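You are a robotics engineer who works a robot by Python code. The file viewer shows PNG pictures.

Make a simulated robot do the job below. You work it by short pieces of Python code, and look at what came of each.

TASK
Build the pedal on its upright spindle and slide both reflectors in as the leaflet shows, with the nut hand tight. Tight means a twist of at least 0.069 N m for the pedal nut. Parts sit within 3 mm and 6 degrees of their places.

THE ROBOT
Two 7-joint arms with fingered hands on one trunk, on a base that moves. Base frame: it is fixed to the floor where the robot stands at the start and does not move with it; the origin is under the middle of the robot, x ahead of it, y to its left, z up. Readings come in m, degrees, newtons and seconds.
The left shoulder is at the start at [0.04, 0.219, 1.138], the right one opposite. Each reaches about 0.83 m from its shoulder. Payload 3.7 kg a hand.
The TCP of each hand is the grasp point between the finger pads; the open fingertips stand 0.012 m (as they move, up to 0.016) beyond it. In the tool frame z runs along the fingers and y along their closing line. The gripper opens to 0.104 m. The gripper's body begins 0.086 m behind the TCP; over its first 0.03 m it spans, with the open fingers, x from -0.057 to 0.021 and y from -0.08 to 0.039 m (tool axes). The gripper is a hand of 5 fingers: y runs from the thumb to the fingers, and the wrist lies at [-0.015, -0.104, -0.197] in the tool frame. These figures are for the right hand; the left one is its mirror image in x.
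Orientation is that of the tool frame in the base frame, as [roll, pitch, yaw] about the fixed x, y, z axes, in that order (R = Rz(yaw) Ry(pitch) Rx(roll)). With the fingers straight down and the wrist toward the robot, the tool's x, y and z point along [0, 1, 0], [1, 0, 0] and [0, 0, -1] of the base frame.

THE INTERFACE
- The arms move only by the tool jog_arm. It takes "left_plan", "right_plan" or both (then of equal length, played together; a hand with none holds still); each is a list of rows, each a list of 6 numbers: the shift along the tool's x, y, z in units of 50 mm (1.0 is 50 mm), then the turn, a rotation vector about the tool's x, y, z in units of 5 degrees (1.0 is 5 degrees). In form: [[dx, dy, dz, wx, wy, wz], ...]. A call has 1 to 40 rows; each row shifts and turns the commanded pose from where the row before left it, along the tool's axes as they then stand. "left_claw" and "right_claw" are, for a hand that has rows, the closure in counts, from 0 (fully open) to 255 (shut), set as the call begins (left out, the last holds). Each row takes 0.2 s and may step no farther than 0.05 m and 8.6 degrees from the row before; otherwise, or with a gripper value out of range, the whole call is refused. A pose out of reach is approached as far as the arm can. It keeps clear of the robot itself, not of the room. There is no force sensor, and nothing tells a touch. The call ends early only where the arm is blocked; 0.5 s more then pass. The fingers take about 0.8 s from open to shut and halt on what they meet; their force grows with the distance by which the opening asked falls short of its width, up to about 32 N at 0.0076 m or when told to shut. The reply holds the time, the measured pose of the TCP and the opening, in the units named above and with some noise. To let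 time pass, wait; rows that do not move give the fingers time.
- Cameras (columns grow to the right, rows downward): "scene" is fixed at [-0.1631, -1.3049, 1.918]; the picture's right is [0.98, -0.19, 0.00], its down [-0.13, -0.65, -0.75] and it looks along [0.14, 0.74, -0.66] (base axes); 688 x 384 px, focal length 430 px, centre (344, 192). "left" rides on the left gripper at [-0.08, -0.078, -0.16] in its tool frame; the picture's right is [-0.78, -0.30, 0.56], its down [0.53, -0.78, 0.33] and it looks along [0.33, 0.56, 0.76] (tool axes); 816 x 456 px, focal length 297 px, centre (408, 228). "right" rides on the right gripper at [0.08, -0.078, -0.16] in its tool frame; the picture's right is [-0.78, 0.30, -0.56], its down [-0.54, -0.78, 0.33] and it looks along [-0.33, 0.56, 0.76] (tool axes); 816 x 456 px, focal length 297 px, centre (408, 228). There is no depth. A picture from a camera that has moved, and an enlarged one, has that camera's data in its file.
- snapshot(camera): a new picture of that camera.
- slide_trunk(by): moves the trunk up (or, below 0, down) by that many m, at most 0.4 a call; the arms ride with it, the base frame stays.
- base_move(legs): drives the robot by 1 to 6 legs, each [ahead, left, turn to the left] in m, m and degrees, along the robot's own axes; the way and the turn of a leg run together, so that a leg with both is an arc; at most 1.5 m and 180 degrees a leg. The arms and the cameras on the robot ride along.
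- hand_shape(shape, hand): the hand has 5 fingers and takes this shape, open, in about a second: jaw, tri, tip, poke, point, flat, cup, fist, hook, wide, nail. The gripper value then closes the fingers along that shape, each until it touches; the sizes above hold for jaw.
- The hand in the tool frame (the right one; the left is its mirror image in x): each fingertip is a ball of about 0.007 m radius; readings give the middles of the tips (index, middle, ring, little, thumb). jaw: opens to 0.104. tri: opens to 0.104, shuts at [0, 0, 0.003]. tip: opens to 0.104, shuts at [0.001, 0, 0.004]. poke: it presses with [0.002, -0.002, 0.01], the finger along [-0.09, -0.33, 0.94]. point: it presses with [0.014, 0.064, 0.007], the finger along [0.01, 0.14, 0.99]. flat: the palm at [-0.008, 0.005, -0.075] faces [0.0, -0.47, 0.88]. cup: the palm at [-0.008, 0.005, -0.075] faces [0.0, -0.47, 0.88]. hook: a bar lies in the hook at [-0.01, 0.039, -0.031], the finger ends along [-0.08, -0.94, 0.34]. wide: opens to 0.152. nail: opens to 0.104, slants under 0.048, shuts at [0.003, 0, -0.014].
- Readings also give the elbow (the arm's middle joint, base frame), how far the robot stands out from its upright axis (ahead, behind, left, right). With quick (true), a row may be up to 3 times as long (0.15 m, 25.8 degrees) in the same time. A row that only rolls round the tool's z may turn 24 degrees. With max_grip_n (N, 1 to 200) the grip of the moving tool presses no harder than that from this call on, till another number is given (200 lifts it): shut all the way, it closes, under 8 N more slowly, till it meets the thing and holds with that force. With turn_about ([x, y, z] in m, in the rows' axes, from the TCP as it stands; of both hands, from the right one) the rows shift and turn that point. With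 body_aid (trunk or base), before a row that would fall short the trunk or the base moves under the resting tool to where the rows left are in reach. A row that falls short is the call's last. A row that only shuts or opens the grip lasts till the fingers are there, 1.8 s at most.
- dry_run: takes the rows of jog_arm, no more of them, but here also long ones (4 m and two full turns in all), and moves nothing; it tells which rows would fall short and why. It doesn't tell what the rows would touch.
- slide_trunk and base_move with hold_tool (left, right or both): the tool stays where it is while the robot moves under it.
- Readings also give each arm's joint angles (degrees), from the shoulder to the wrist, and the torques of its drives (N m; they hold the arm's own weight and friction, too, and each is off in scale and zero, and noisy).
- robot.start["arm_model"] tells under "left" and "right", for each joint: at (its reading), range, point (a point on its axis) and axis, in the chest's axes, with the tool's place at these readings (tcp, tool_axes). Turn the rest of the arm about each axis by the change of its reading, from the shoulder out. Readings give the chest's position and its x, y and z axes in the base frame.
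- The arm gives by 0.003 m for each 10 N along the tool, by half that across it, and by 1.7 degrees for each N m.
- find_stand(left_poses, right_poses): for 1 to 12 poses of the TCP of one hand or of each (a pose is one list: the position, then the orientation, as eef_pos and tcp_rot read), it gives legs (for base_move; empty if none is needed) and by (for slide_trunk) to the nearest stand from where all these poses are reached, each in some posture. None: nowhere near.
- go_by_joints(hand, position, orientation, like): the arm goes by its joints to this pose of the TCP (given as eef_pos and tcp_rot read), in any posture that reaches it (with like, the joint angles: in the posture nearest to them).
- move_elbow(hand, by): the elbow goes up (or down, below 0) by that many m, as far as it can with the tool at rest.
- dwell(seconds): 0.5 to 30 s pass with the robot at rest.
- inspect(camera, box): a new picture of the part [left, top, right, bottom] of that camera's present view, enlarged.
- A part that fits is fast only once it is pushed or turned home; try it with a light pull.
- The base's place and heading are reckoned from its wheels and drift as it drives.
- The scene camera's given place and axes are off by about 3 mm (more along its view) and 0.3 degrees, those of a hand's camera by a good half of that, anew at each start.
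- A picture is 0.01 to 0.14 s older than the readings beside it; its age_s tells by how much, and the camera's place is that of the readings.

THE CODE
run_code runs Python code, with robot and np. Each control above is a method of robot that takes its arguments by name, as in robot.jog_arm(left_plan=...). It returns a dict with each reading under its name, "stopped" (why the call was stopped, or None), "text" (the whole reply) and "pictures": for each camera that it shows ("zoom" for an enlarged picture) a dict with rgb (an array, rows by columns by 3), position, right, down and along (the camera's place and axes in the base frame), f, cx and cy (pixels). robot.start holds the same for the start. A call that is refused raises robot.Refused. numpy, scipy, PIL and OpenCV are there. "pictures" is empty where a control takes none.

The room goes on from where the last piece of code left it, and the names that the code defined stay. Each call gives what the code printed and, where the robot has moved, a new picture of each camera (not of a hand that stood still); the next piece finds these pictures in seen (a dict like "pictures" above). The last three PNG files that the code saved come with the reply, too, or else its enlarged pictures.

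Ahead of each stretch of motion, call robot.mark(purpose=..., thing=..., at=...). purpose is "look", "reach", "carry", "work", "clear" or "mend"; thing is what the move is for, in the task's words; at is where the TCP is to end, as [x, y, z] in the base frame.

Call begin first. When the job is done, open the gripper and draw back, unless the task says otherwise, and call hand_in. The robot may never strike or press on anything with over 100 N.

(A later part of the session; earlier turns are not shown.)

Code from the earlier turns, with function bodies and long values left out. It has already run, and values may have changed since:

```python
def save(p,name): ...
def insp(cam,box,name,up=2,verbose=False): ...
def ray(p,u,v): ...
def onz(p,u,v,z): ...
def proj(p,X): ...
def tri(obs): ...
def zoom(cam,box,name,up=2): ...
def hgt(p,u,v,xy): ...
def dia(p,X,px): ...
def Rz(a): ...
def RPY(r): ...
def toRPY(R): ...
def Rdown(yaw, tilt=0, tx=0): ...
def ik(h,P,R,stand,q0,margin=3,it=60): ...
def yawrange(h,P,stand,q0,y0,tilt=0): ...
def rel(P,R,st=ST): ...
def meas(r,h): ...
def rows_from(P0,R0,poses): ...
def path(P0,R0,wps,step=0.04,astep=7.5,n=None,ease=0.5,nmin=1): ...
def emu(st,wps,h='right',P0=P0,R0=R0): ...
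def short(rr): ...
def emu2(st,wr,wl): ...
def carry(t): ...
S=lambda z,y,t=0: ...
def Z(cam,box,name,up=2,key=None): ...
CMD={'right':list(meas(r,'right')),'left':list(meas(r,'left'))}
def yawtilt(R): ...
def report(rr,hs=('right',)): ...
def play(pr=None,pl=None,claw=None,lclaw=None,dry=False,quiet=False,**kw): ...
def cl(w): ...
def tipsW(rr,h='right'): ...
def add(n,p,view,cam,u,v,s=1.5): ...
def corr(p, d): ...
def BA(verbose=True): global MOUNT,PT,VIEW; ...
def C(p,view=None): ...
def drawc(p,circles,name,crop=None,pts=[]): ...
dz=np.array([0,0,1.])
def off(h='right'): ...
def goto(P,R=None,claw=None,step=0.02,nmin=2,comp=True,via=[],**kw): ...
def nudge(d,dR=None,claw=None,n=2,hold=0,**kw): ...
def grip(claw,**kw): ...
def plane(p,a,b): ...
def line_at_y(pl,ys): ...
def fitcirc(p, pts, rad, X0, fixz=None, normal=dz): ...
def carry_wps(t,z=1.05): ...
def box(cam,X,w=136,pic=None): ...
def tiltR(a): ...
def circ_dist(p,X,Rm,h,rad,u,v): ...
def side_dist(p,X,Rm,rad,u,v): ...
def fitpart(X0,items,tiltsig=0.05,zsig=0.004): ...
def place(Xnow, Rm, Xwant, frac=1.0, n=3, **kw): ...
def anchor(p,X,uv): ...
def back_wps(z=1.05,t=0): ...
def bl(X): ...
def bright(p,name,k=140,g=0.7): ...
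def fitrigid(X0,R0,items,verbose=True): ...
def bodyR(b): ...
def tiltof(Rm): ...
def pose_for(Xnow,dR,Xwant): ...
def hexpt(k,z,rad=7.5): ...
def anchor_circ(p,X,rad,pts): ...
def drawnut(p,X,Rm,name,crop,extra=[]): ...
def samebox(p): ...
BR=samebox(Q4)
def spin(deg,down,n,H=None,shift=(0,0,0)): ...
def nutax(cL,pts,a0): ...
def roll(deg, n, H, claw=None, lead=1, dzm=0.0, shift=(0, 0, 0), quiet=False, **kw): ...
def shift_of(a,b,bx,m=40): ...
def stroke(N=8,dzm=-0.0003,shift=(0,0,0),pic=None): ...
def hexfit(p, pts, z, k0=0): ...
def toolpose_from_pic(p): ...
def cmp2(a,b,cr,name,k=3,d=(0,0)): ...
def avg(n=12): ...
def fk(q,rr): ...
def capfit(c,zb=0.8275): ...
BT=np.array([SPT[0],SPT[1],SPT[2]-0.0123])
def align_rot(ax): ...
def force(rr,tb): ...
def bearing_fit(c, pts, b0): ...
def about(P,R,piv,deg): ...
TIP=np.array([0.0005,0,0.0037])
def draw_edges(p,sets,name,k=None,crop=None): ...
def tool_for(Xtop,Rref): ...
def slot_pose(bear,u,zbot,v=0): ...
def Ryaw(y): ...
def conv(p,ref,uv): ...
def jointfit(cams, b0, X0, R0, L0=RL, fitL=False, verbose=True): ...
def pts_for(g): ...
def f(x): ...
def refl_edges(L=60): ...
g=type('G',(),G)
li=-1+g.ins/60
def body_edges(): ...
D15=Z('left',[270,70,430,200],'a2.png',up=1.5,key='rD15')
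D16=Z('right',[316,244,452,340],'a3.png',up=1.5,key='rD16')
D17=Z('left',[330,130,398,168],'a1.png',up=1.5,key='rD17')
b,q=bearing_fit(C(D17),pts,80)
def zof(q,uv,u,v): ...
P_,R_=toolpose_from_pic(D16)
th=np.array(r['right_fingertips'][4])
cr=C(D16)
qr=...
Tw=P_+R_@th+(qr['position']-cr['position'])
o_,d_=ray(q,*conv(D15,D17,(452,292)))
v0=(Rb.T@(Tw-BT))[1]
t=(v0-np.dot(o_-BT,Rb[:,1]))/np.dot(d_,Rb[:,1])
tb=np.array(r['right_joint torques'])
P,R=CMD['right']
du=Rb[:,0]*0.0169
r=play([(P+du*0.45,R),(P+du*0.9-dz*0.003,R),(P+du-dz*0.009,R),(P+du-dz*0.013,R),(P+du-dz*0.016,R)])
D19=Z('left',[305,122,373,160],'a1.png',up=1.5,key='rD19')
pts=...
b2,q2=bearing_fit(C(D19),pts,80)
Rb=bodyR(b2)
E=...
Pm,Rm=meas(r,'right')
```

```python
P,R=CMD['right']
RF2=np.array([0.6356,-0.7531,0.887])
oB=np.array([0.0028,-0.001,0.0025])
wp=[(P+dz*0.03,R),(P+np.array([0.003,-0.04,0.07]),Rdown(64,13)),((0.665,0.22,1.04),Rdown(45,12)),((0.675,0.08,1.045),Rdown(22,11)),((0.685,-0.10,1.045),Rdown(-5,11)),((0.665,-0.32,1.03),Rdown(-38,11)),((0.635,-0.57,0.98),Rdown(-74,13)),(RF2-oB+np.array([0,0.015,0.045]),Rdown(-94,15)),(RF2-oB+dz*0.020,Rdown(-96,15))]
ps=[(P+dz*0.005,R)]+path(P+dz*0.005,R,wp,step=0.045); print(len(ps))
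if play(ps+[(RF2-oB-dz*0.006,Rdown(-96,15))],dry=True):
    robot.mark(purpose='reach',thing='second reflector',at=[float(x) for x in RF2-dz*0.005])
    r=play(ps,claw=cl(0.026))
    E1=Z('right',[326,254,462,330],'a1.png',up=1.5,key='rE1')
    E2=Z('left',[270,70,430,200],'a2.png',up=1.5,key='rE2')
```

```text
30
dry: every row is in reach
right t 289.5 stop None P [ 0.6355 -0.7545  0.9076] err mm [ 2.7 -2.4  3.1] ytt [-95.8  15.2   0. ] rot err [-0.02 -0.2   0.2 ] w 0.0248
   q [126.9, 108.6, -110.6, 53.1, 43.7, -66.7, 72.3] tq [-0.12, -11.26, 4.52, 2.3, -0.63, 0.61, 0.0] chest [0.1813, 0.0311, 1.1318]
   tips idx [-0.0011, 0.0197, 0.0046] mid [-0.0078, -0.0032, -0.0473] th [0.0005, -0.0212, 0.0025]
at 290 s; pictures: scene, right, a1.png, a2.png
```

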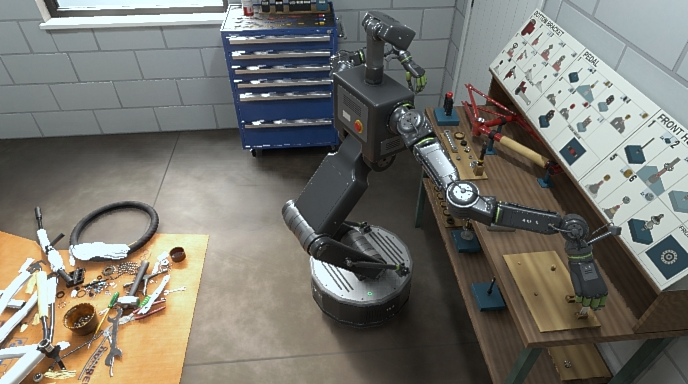

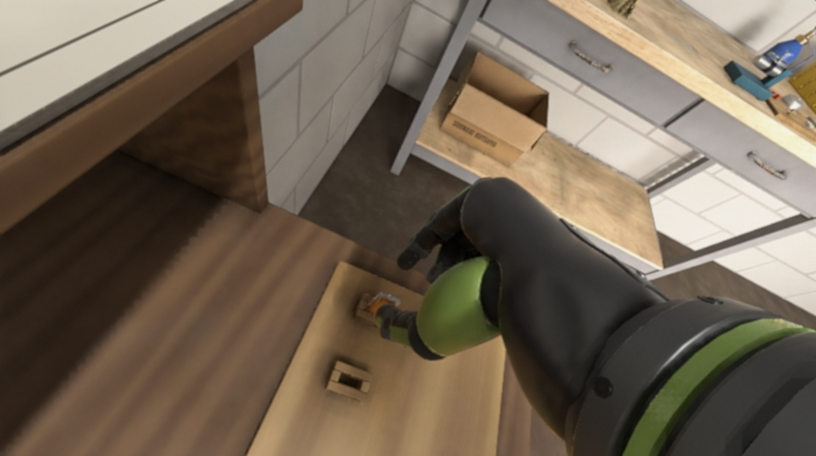

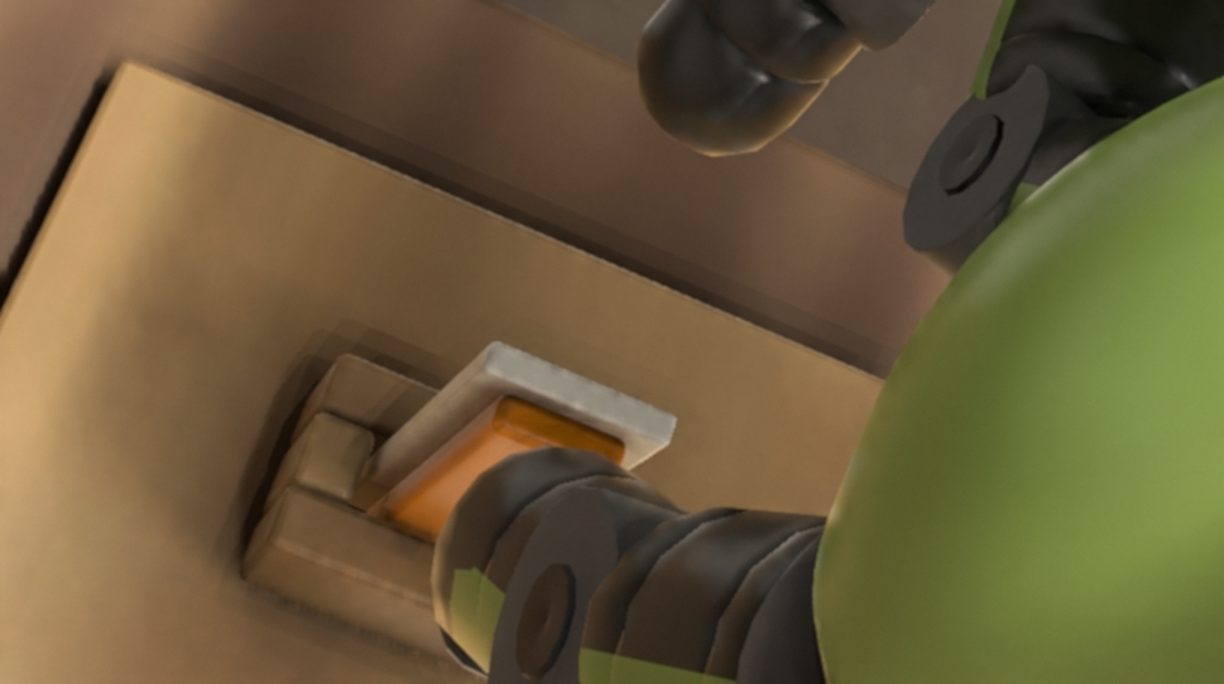

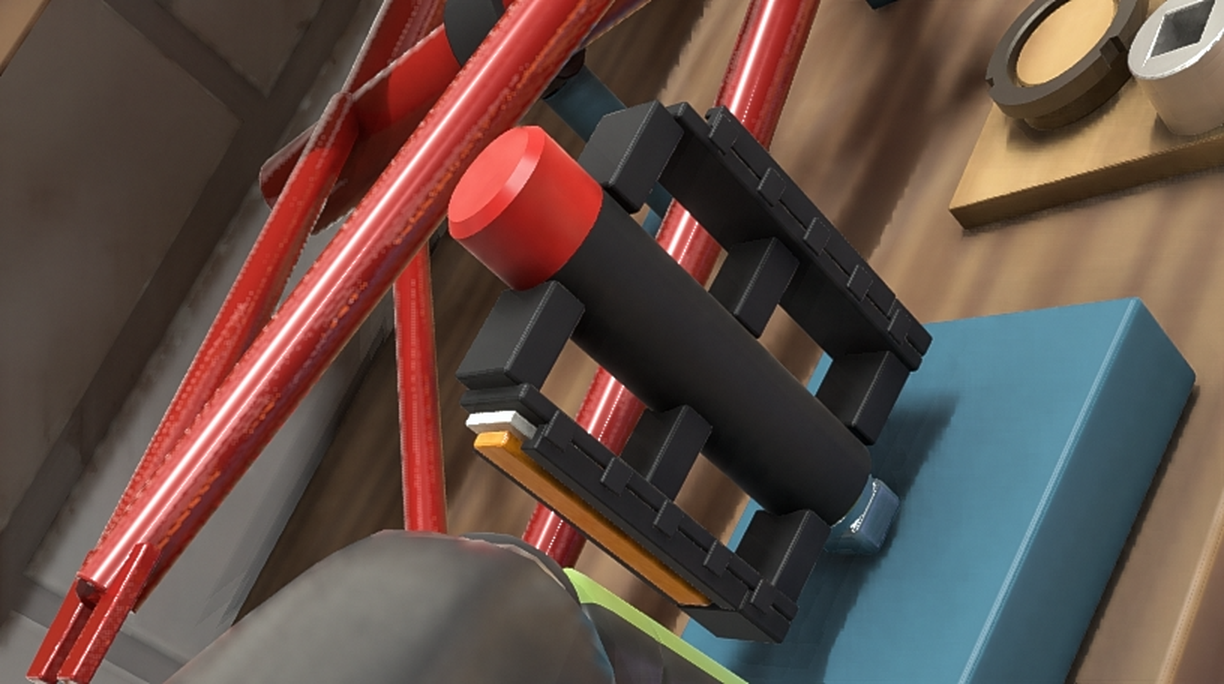

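```python
c=C(E1); P_,R_=toolpose_from_pic(E1); print(P_)
for z in (0.886,0.8875):
    X=np.array([onz(c,*q,z) for q in [(496,340),(679,418),(671,447),(487,369)]]); Y=onz(c,493,427,z-0.0022)
    n=np.array([-(X[0]-X[1])[1],(X[0]-X[1])[0],0]); n/=np.linalg.norm(n)
    ctr=X[:2].mean(0)+n*0.0029
    print(z,np.round(X,4),'width',np.linalg.norm(X[0]-X[1]),'normal bearing',np.degrees(np.arctan2(n[1],n[0])),'lens depth',np.dot(Y-X[0],n),'centre',ctr,'rel pinch',np.round((ctr-(P_+R_@TIP))*1000,1))
```

```text
[ 0.6346 -0.7555  0.9077]
0.886 [[ 0.6431 -0.7548  0.886 ]
 [ 0.6272 -0.7534  0.886 ]
 [ 0.6273 -0.7509  0.886 ]
 [ 0.6432 -0.7524  0.886 ]] width 0.0159622435795339 normal bearing 84.87893452288994 lens depth 0.005787664168888406 centre [ 0.6354 -0.7512  0.886 ] rel pinch [ -0.6   4.4 -18.2]
0.8875 [[ 0.6434 -0.7543  0.8875]
 [ 0.6276 -0.7529  0.8875]
 [ 0.6277 -0.7504  0.8875]
 [ 0.6435 -0.7518  0.8875]] width 0.015842616770735247 normal bearing 84.87893452288974 lens depth 0.0057386134946177236 centre [ 0.6357 -0.7507  0.8875] rel pinch [ -0.3   4.9 -16.7]
at 290 s; pictures: none, as the robot has not moved
```

```python
P,R=CMD['right']; TIP2=np.array([0.0012,-0.0025,0.0035])
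G2=np.array([0.6355,-0.7510,0.8793]); Rn=Rdown(-95.3,15); d=G2-Rn@TIP2-P_; print(d)
r=play(path(P,R,[(P+d*np.array([1,1,0.5]),Rn),(P+d,Rn)],step=0.01),claw=cl(0.017))
E3=Z('right',BR,'a1.png',up=1.5,key='rE3')
```

```text
[-0.0014  0.0022 -0.0253]
right t 291.5 stop None P [ 0.6363 -0.7518  0.8827] err mm [ 4.9 -1.9  3.5] ytt [-95.35  15.1    0.19] rot err [ 0.18 -0.12 -0.05] w 0.0192
   q [130.8, 110.3, -116.7, 53.7, 43.1, -64.0, 73.9] tq [-0.31, -12.1, 4.85, 2.37, -0.67, 0.44, 0.0] chest [0.1819, 0.0312, 1.1338]
   tips idx [-0.0004, 0.0144, 0.0042] mid [-0.0093, -0.0026, -0.0468] th [0.0, -0.0167, 0.0032]
at 291 s; pictures: scene, right, a1.png
```

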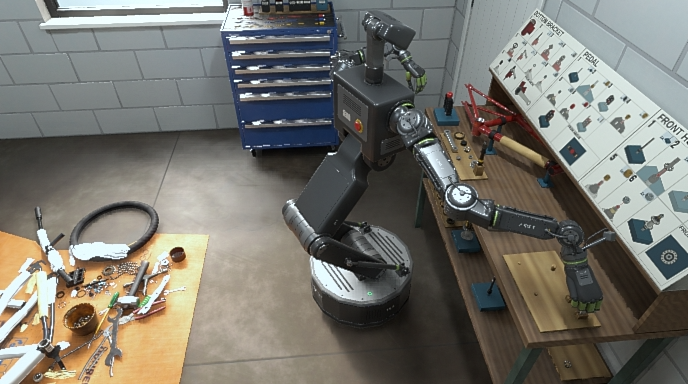

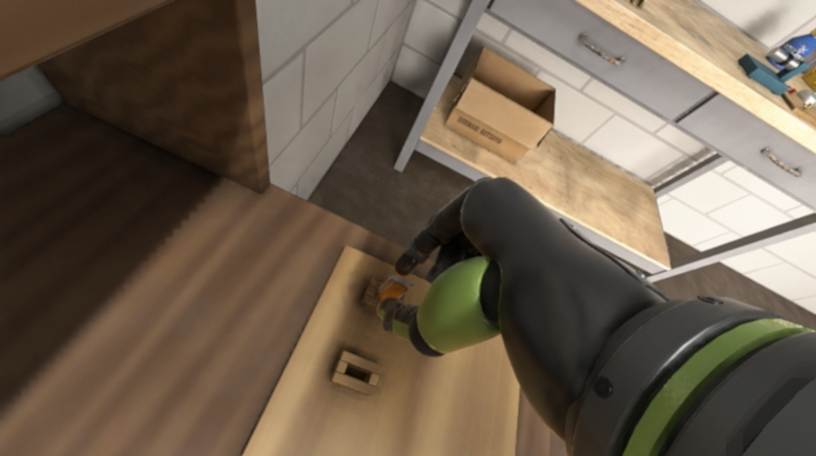

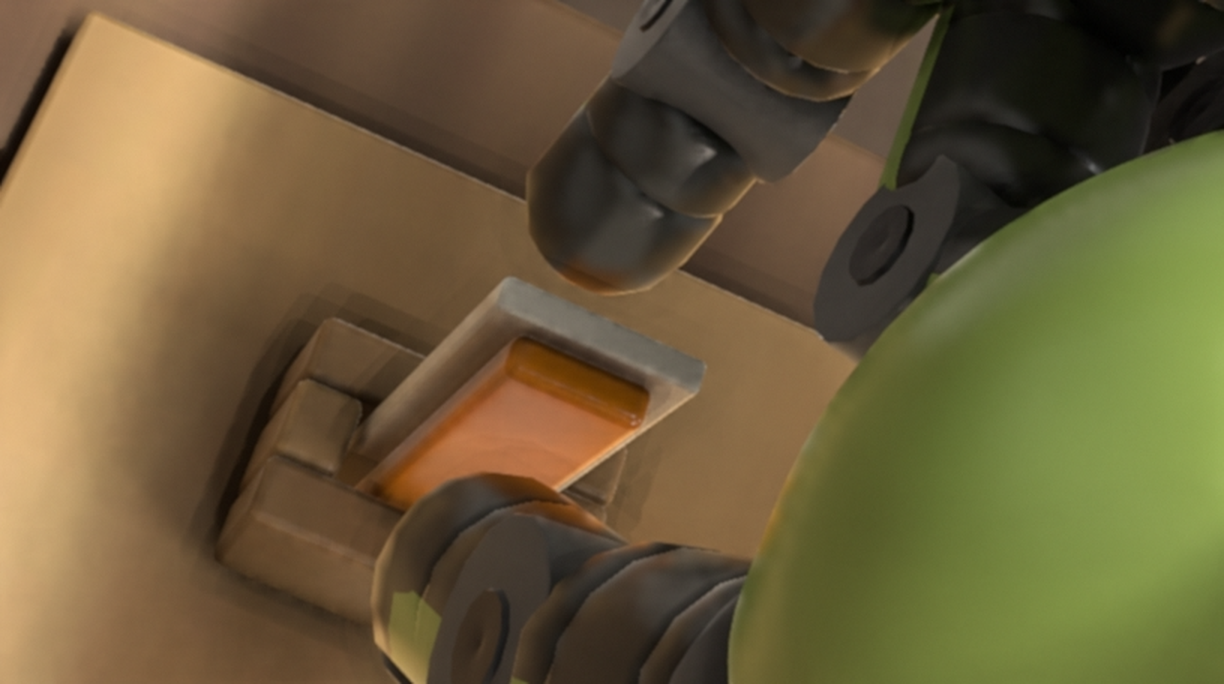

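```python
c=C(E3); P_,R_=toolpose_from_pic(E3); print(P_)
z=0.8868
X=np.array([onz(c,*q,z) for q in [(509,275),(708,364),(699,394),(499,306)]])
n=np.array([-(X[0]-X[1])[1],(X[0]-X[1])[0],0]); n/=np.linalg.norm(n); ctr=X[:2].mean(0)+n*0.0029
print('width',np.linalg.norm(X[0]-X[1]),'bearing',np.degrees(np.arctan2(n[1],n[0])),ctr,'rel pinch',np.round((ctr-(P_+R_@TIP2))*1000,1))
```

```text
[ 0.6354 -0.7524  0.8833]
width 0.015984275332685892 bearing 84.98760159784302 [ 0.6365 -0.7523  0.8868] rel pinch [-1.2 -2.2  6.6]
at 291 s; pictures: none, as the robot has not moved
```

```python
P,R=CMD['right']; P1=P+np.array([-0.0017,-0.0019,-0.001])
r=play([(P1,R)]*4,claw=255,max_grip_n=10)
E4=Z('right',BR,'a1.png',up=1.5,key='rE4')
if r['right_gripper_width']>0.002 or abs(r['right_fingertips'][0][1]-r['right_fingertips'][4][1])>0.0145:
    P,R=CMD['right']
    robot.mark(purpose='carry',thing='second reflector',at=[0.637,0.302,0.96])
    r=play([(P+dz*z,R) for z in (0.005,0.012,0.02,0.03,0.038)])
    E5=Z('right',[326,254,462,330],'a2.png',up=1.5,key='rE5')
    E6=Z('scene',[545,270,635,330],'a3.png',up=1.5,key='rE6')
```

```text
right t 292.7 stop None P [ 0.6328 -0.7539  0.8811] err mm [ 3.1 -2.1  2.9] ytt [-95.35  15.     0.19] rot err [ 0.19 -0.02 -0.05] w 0.0053
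   q [130.7, 110.4, -116.6, 53.2, 43.2, -63.6, 73.5] tq [0.61, -12.39, 4.55, 1.94, -0.52, 0.62, -0.01] chest [0.1818, 0.0313, 1.1338]
   tips idx [0.0023, 0.0083, 0.0035] mid [-0.0091, -0.0035, -0.0489] th [-0.0005, -0.009, 0.0024]
right t 294.2 stop None P [ 0.6345 -0.7532  0.9189] err mm [ 4.8 -1.4  2.7] ytt [-95.35  15.1    0.19] rot err [ 0.18 -0.12 -0.05] w 0.0052
   q [128.0, 109.4, -108.2, 54.7, 42.0, -68.8, 70.6] tq [-0.33, -11.39, 4.96, 2.23, -0.62, 0.47, -0.1] chest [0.1819, 0.0312, 1.1338]
   tips idx [0.0004, 0.0086, 0.0028] mid [-0.0084, -0.0015, -0.0579] th [-0.0003, -0.008, 0.0028]
at 294 s; pictures: scene, right, a1.png, a2.png, a3.png
```

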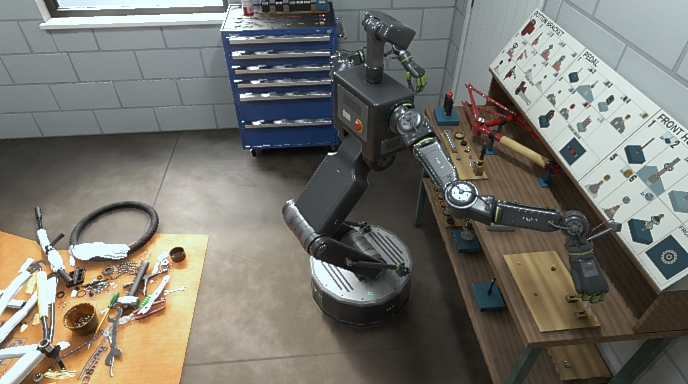

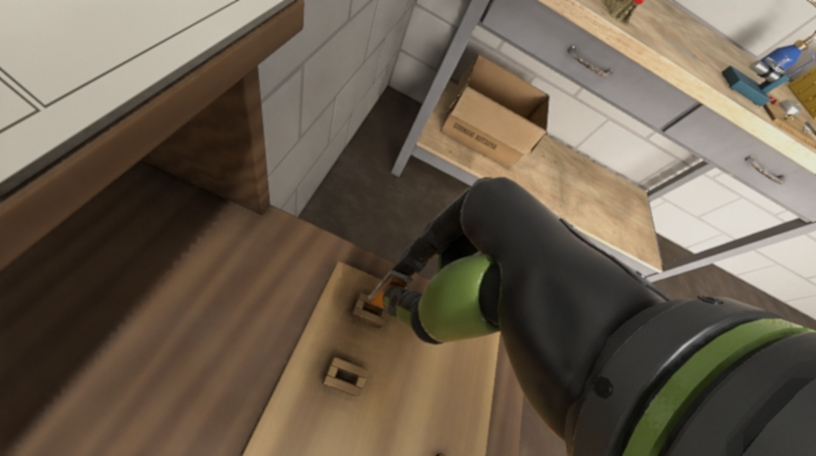

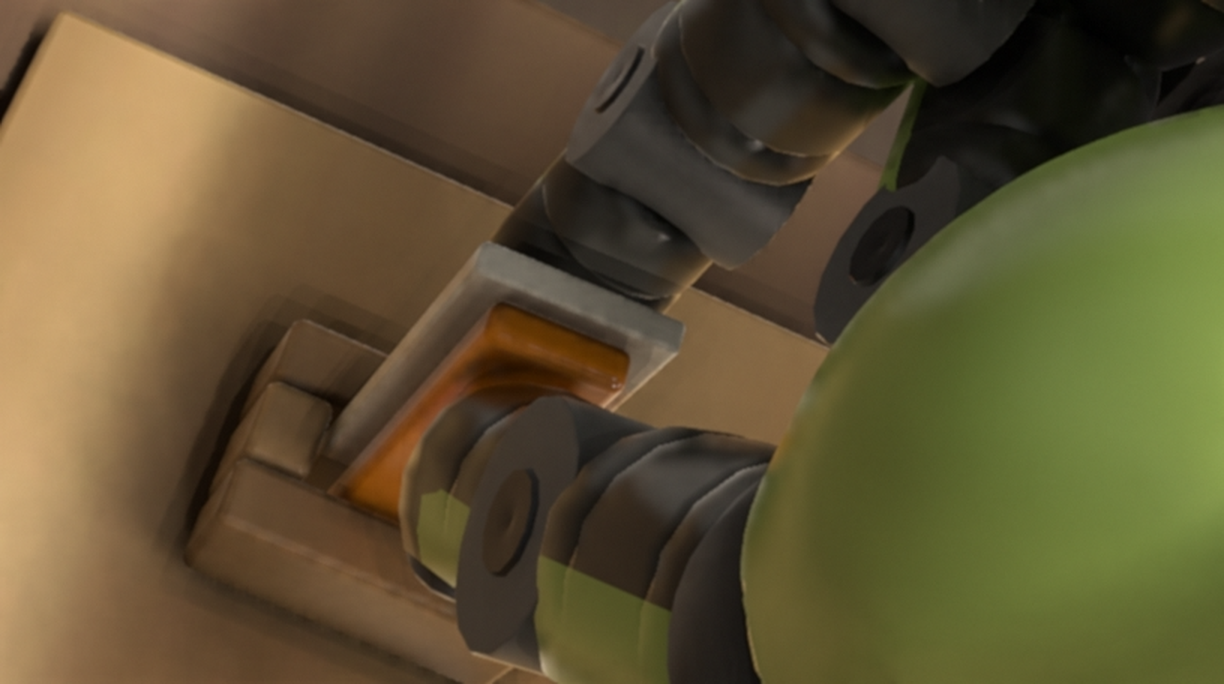

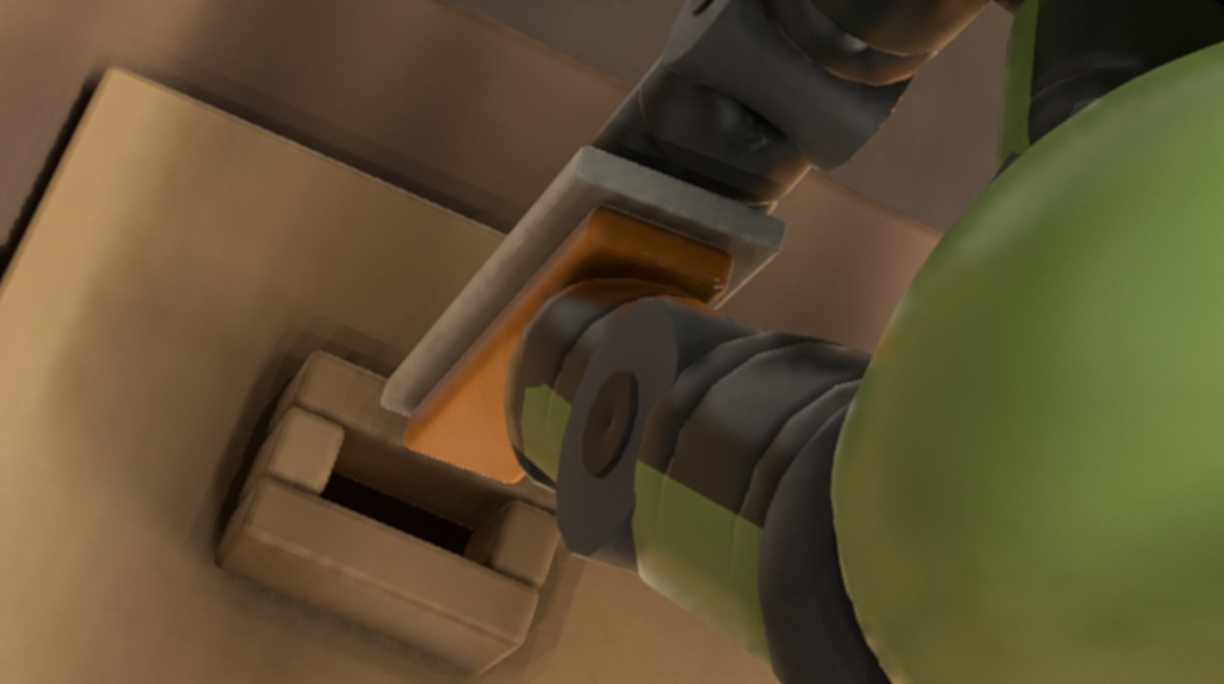

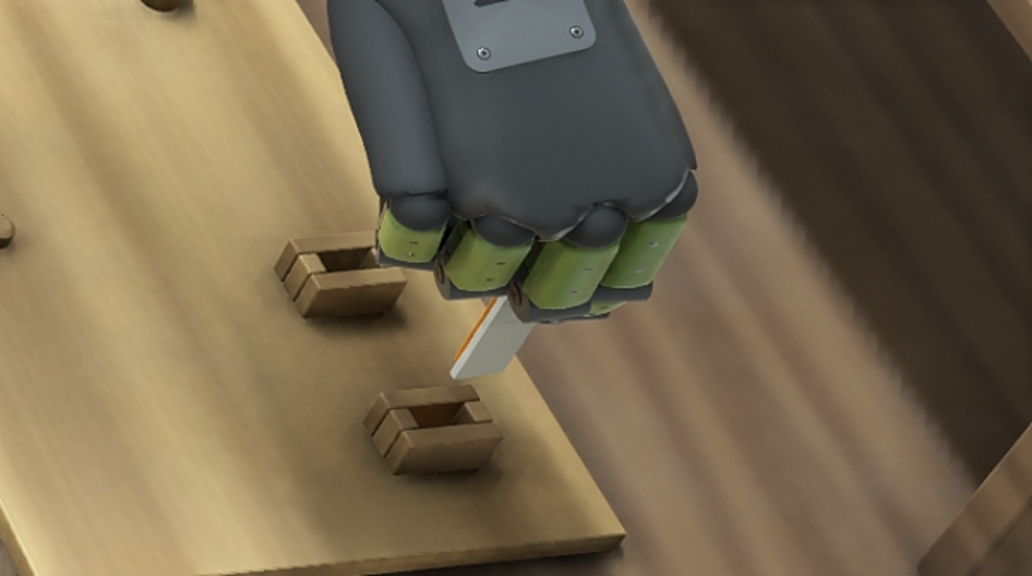

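```python
c=C(E5); P_,R_=toolpose_from_pic(E5)
mp=[((0,7.9,0),(584,144)),((0,-7.9,0),(786,222)),((2.37,-7.9,0),(779,252)),((2.37,7.9,0),(574,175)),((2.37,7.9,-60),(380,407)),((0,7.9,-60),(386,381)),((5.75,5.2,-57.8),(402,447)),((5.75,-5.2,-57.8),(515,486))]
Xr,Rr=fitrigid(np.array([0.636,-0.7545,0.9245]),bodyR(87),[(c,'m',mp)])
print(Xr,Rr,'bearing',np.degrees(np.arctan2(Rr[1,0],Rr[0,0])))
HX=R_.T@(Xr-P_); HR=R_.T@Rr; print('in tool',np.round(HX*1000,1),np.round(HR,3))
draw_edges(C(E6),[(Xr,Rr,refl_edges(),(0,255,255))],'a2.png')
Ph,Rh=slot_pose(260.3,35.5,5); Ph=Ph-np.array([0.001,0.001,0.001]); print(Ph,yawtilt(Rh))
P,R=CMD['right']
wp=[((0.628,-0.66,0.975),Ryaw(-82)),((0.642,-0.50,1.025),Ryaw(-57)),((0.67,-0.31,1.06),Ryaw(-27)),((0.685,-0.11,1.068),Ryaw(7)),((0.665,0.08,1.065),Ryaw(41)),((0.645,0.22,1.052),Ryaw(66)),(Ph+np.array([0,-0.006,0.025]),Ryaw(yawtilt(Rh)[0]-1)),(Ph,Rh)]
ps=path(P,R,wp,step=0.042); print(len(ps))
Pl,Rl=slot_pose(260.3,34.1,-40)
ok=play(ps+[(Pl,Rl)],dry=True)
```

```text
res [-1.1  0.7  0.7 -0.   0.4 -0.2  0.1 -0.5 -0.4 -0.2  1.6  0.9  0.5 -0.5 -1.9 -0.3]
[ 0.6363 -0.7577  0.9263] [[ 0.0236  0.9997 -0.0001]
 [ 0.9997 -0.0236 -0.0087]
 [ 0.0087 -0.0001  1.    ]] bearing 88.64671814975624
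in tool [ 5.6  3.7 -6.1] [[-0.069  0.963  0.261]
 [-0.997 -0.073  0.008]
 [-0.027  0.26  -0.965]]
[0.639  0.296  1.0006] [76.09 15.13 -0.46]
28
dry: every row is in reach
at 294 s; pictures: scene, a2.png
```

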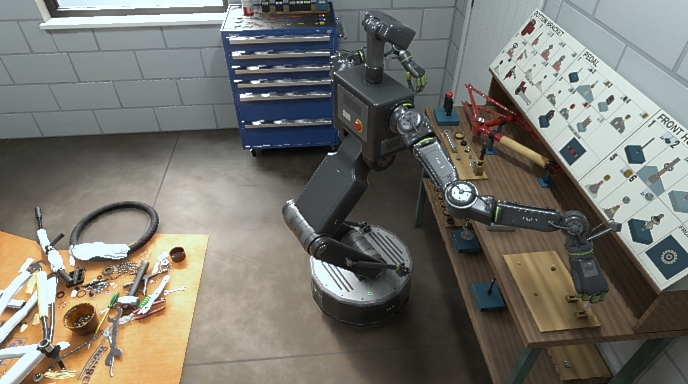

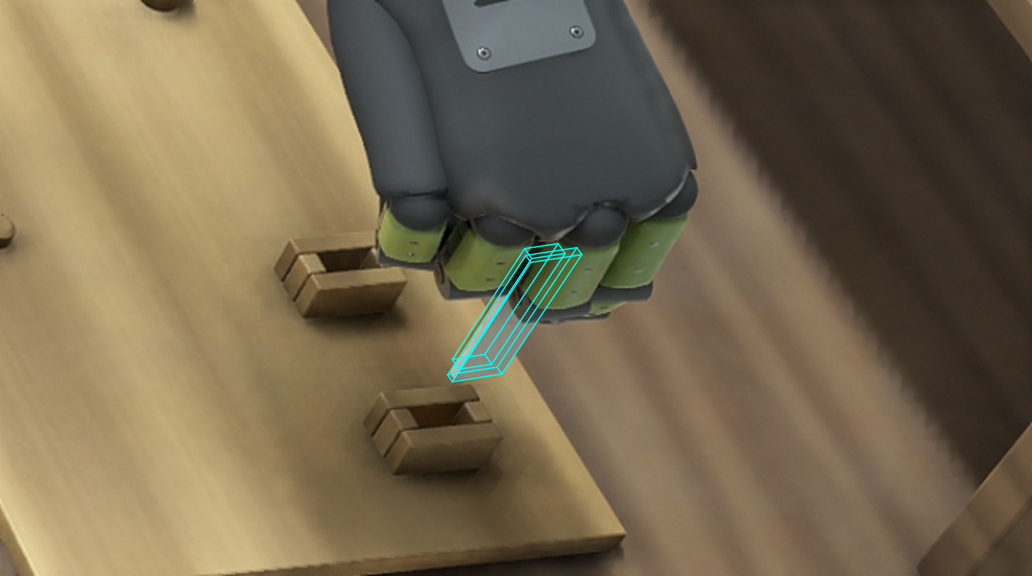

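```python
r=play(ps)
F1=Z('right',[346,270,406,330],'a1.png',up=1.5,key='rF1')
F2=Z('left',[320,66,396,108],'a2.png',up=1.5,key='rF2')
F3=Z('left',[260,10,420,140],'a3.png',up=1.5,key='rF3')
bright(F1,'a1.png',200); bright(F2,'a2.png',200)
```

```text
right t 300.3 stop None P [0.6403 0.2972 1.0017] err mm [1.3 1.2 1.1] ytt [76.47 15.4  -0.46] rot err [0.07 0.26 0.38] w 0.0043
   q [97.9, 15.3, -91.6, 74.4, 109.5, -54.0, 4.9] tq [17.24, 1.1, 6.51, -0.42, 0.09, 0.85, -0.01] chest [0.1827, 0.0351, 1.1323]
   tips idx [0.0004, 0.0086, 0.0028] mid [-0.0084, -0.0015, -0.0579] th [0.0013, -0.0086, 0.0028]
at 300 s; pictures: scene, right, a3.png, a1.png, a2.png
```

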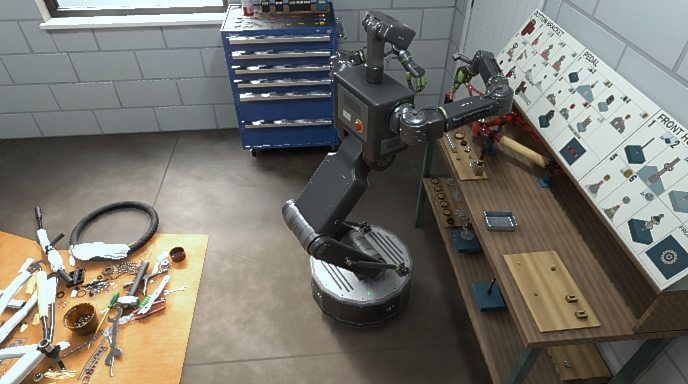

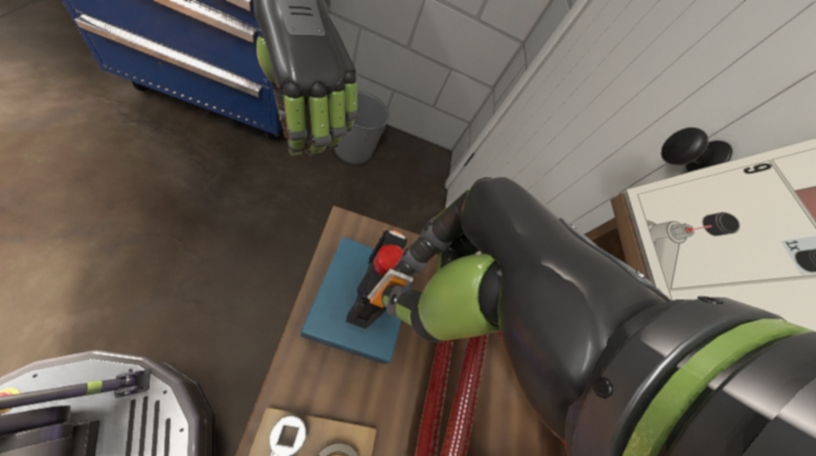

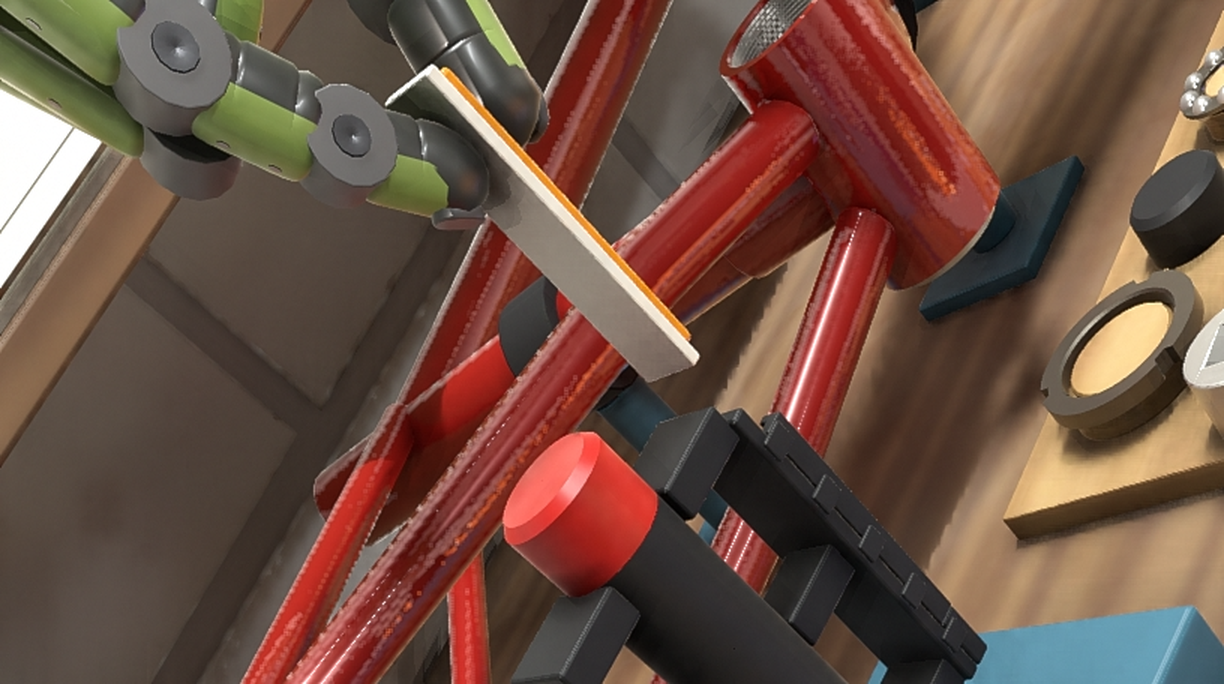

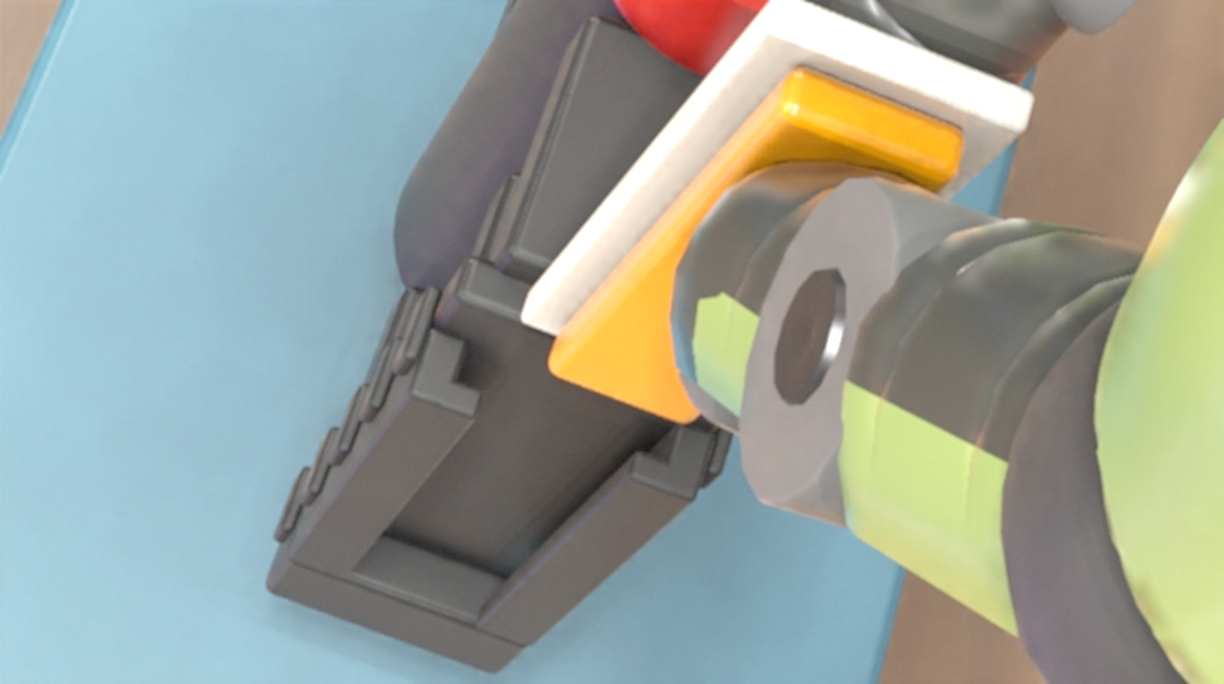

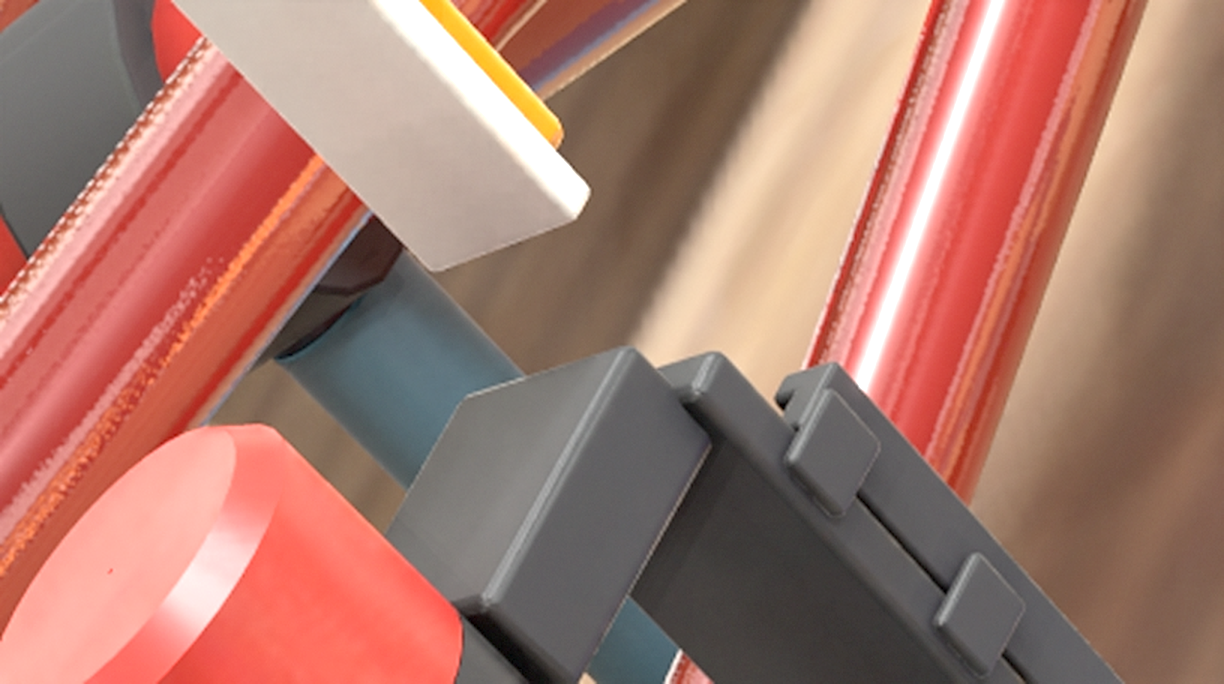

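```python
bL2=[((g.ub,g.vb,0),(631,344)),((g.ub,-g.vb,0),(468,393)),((g.us,g.vs,g.zs),(716,349)),((g.ui,g.vs,g.zs),(695,396)),((g.ul,g.vs,g.zr),(834,360)),((g.ul,g.vl,g.zr),(783,376)),((0,0,15.8),(110,571))]
rpL=[((0,g.w,-1),(577,221)),((g.tp,g.w,-1),(592,188)),((0,-g.w,-1),(432,274)),((g.tl,g.wl,li),(566,130)),((0,g.w,0),conv(F3,F2,(426,74))),((0,-g.w,0),conv(F3,F2,(385,104))),((g.tp,g.w,0),conv(F3,F2,(433,63)))]
bR2=[((g.us,g.vs,g.zs),(455,296)),((g.ui,g.vs,g.zs),(469,256)),((g.ub,g.vb,0),(505,252)),((g.ul,g.vs,g.zr),(408,393)),((g.ul,g.vl,g.zr),(474,419)),((g.ul,-g.vl,g.zr),(629,474)),((g.ul,-g.vs,g.zr),(694,500)),((g.ul,g.vs,-66),(287,558)),((g.ul,-g.vs,-66),(525,647))]
rR2=[((g.tp,g.w,0),(768,35)),((0,-g.w,0),(1036,93)),((g.tp,-g.w,0),(1025,133)),((g.tp,g.w,-1),(519,321)),((0,g.w,-1),(527,292)),((g.tl,g.wl,li),(546,373)),((g.tl,-g.wl,li),(688,425))]
b,Xr,Rr,L_,qs=jointfit([(C(F2),bL2,rpL),(C(F1),bR2,rR2)],260.3,BT+bodyR(260.3)@np.array([0.0355,0,0.065]),bodyR(260.3),L0=60)
for q,nm in zip(qs,('a2.png','a1.png')): draw_edges(q,[(Xr,Rr,refl_edges(L_),(0,200,255)),(BT,bodyR(b),body_edges(),(0,255,0))],nm,k=200)
```

```text
res [-1. -0. -3.  3. -1. -1. -2. -9.  0.  0.  3. -1.  9.  4. -2. -1.  1.  2.  1.  1. -0. -2.  0. -2. -3.  7.  1. -1.  1. -2.  1. -0.  2. -0.  1.  1. -1. -1. -1.
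  3. -3.  1. -2. -1.  0. -1. -2. -4. -0.  3.  1.  0. -0.  1.  2. -1.  1.  0. -2. -0.]
cam shifts mm [-2.7  2.2  0.1  0.6  0.1 -0.6] L 60.0
bearing 258.9 back-face top (u,v,z) [34.8  -0.97 65.87] bottom [34.57 -0.5   5.87] twist about z -359.3 lean u,v deg [ 0.2 -0.4]
at 300 s; pictures: a2.png, a1.png
```

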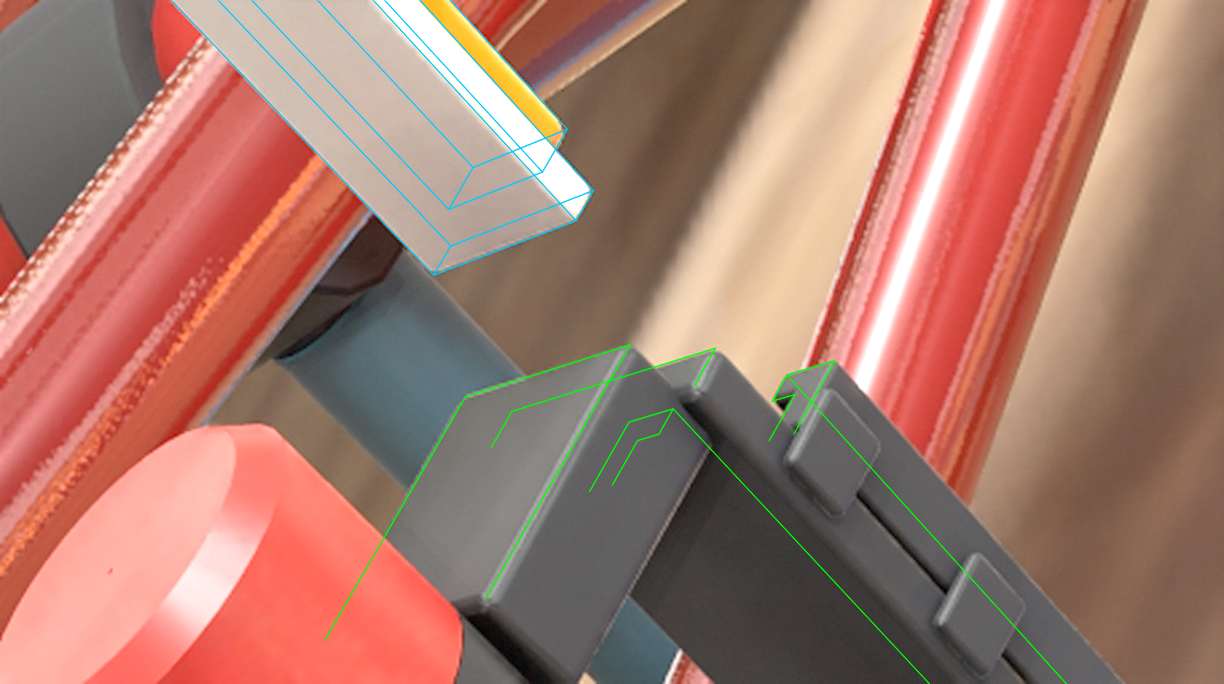

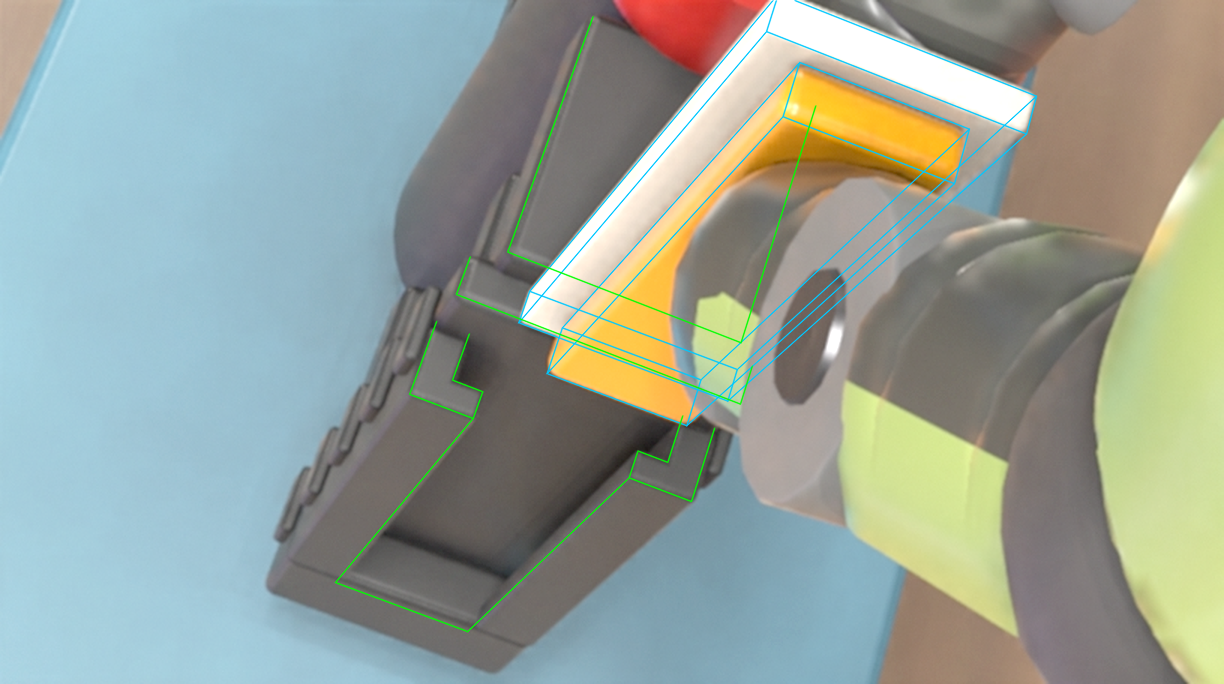

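```python
Rb=bodyR(b); P,R=CMD['right']; Pn=P+Rb@np.array([0.3,0,-13.6])/1000
r=play([(Pn+dz*0.009,R),(Pn+dz*0.0035,R),(Pn,R)])
F4=Z('right',[346,270,406,330],'a1.png',up=1.5,key='rF4')
F5=Z('left',[320,66,396,108],'a2.png',up=1.5,key='rF5')
F6=Z('left',[260,10,420,140],'a3.png',up=1.5,key='rF6')
bright(F4,'a1.png',200); bright(F5,'a2.png',200)
```

```text
right t 301.9 stop None P [0.6393 0.2956 0.9892] err mm [ 0.3 -0.1  2.2] ytt [76.29 15.4  -0.37] rot err [-0.02  0.29  0.21] w 0.0042
   q [96.6, 15.8, -92.1, 75.4, 108.4, -52.8, 5.1] tq [17.11, 0.69, 7.0, -0.33, 0.16, 0.73, -0.04] chest [0.1827, 0.0353, 1.1323]
   tips idx [0.0004, 0.0086, 0.0028] mid [-0.0084, -0.0015, -0.0579] th [0.0013, -0.0086, 0.0028]
at 302 s; pictures: scene, right, a3.png, a1.png, a2.png
```

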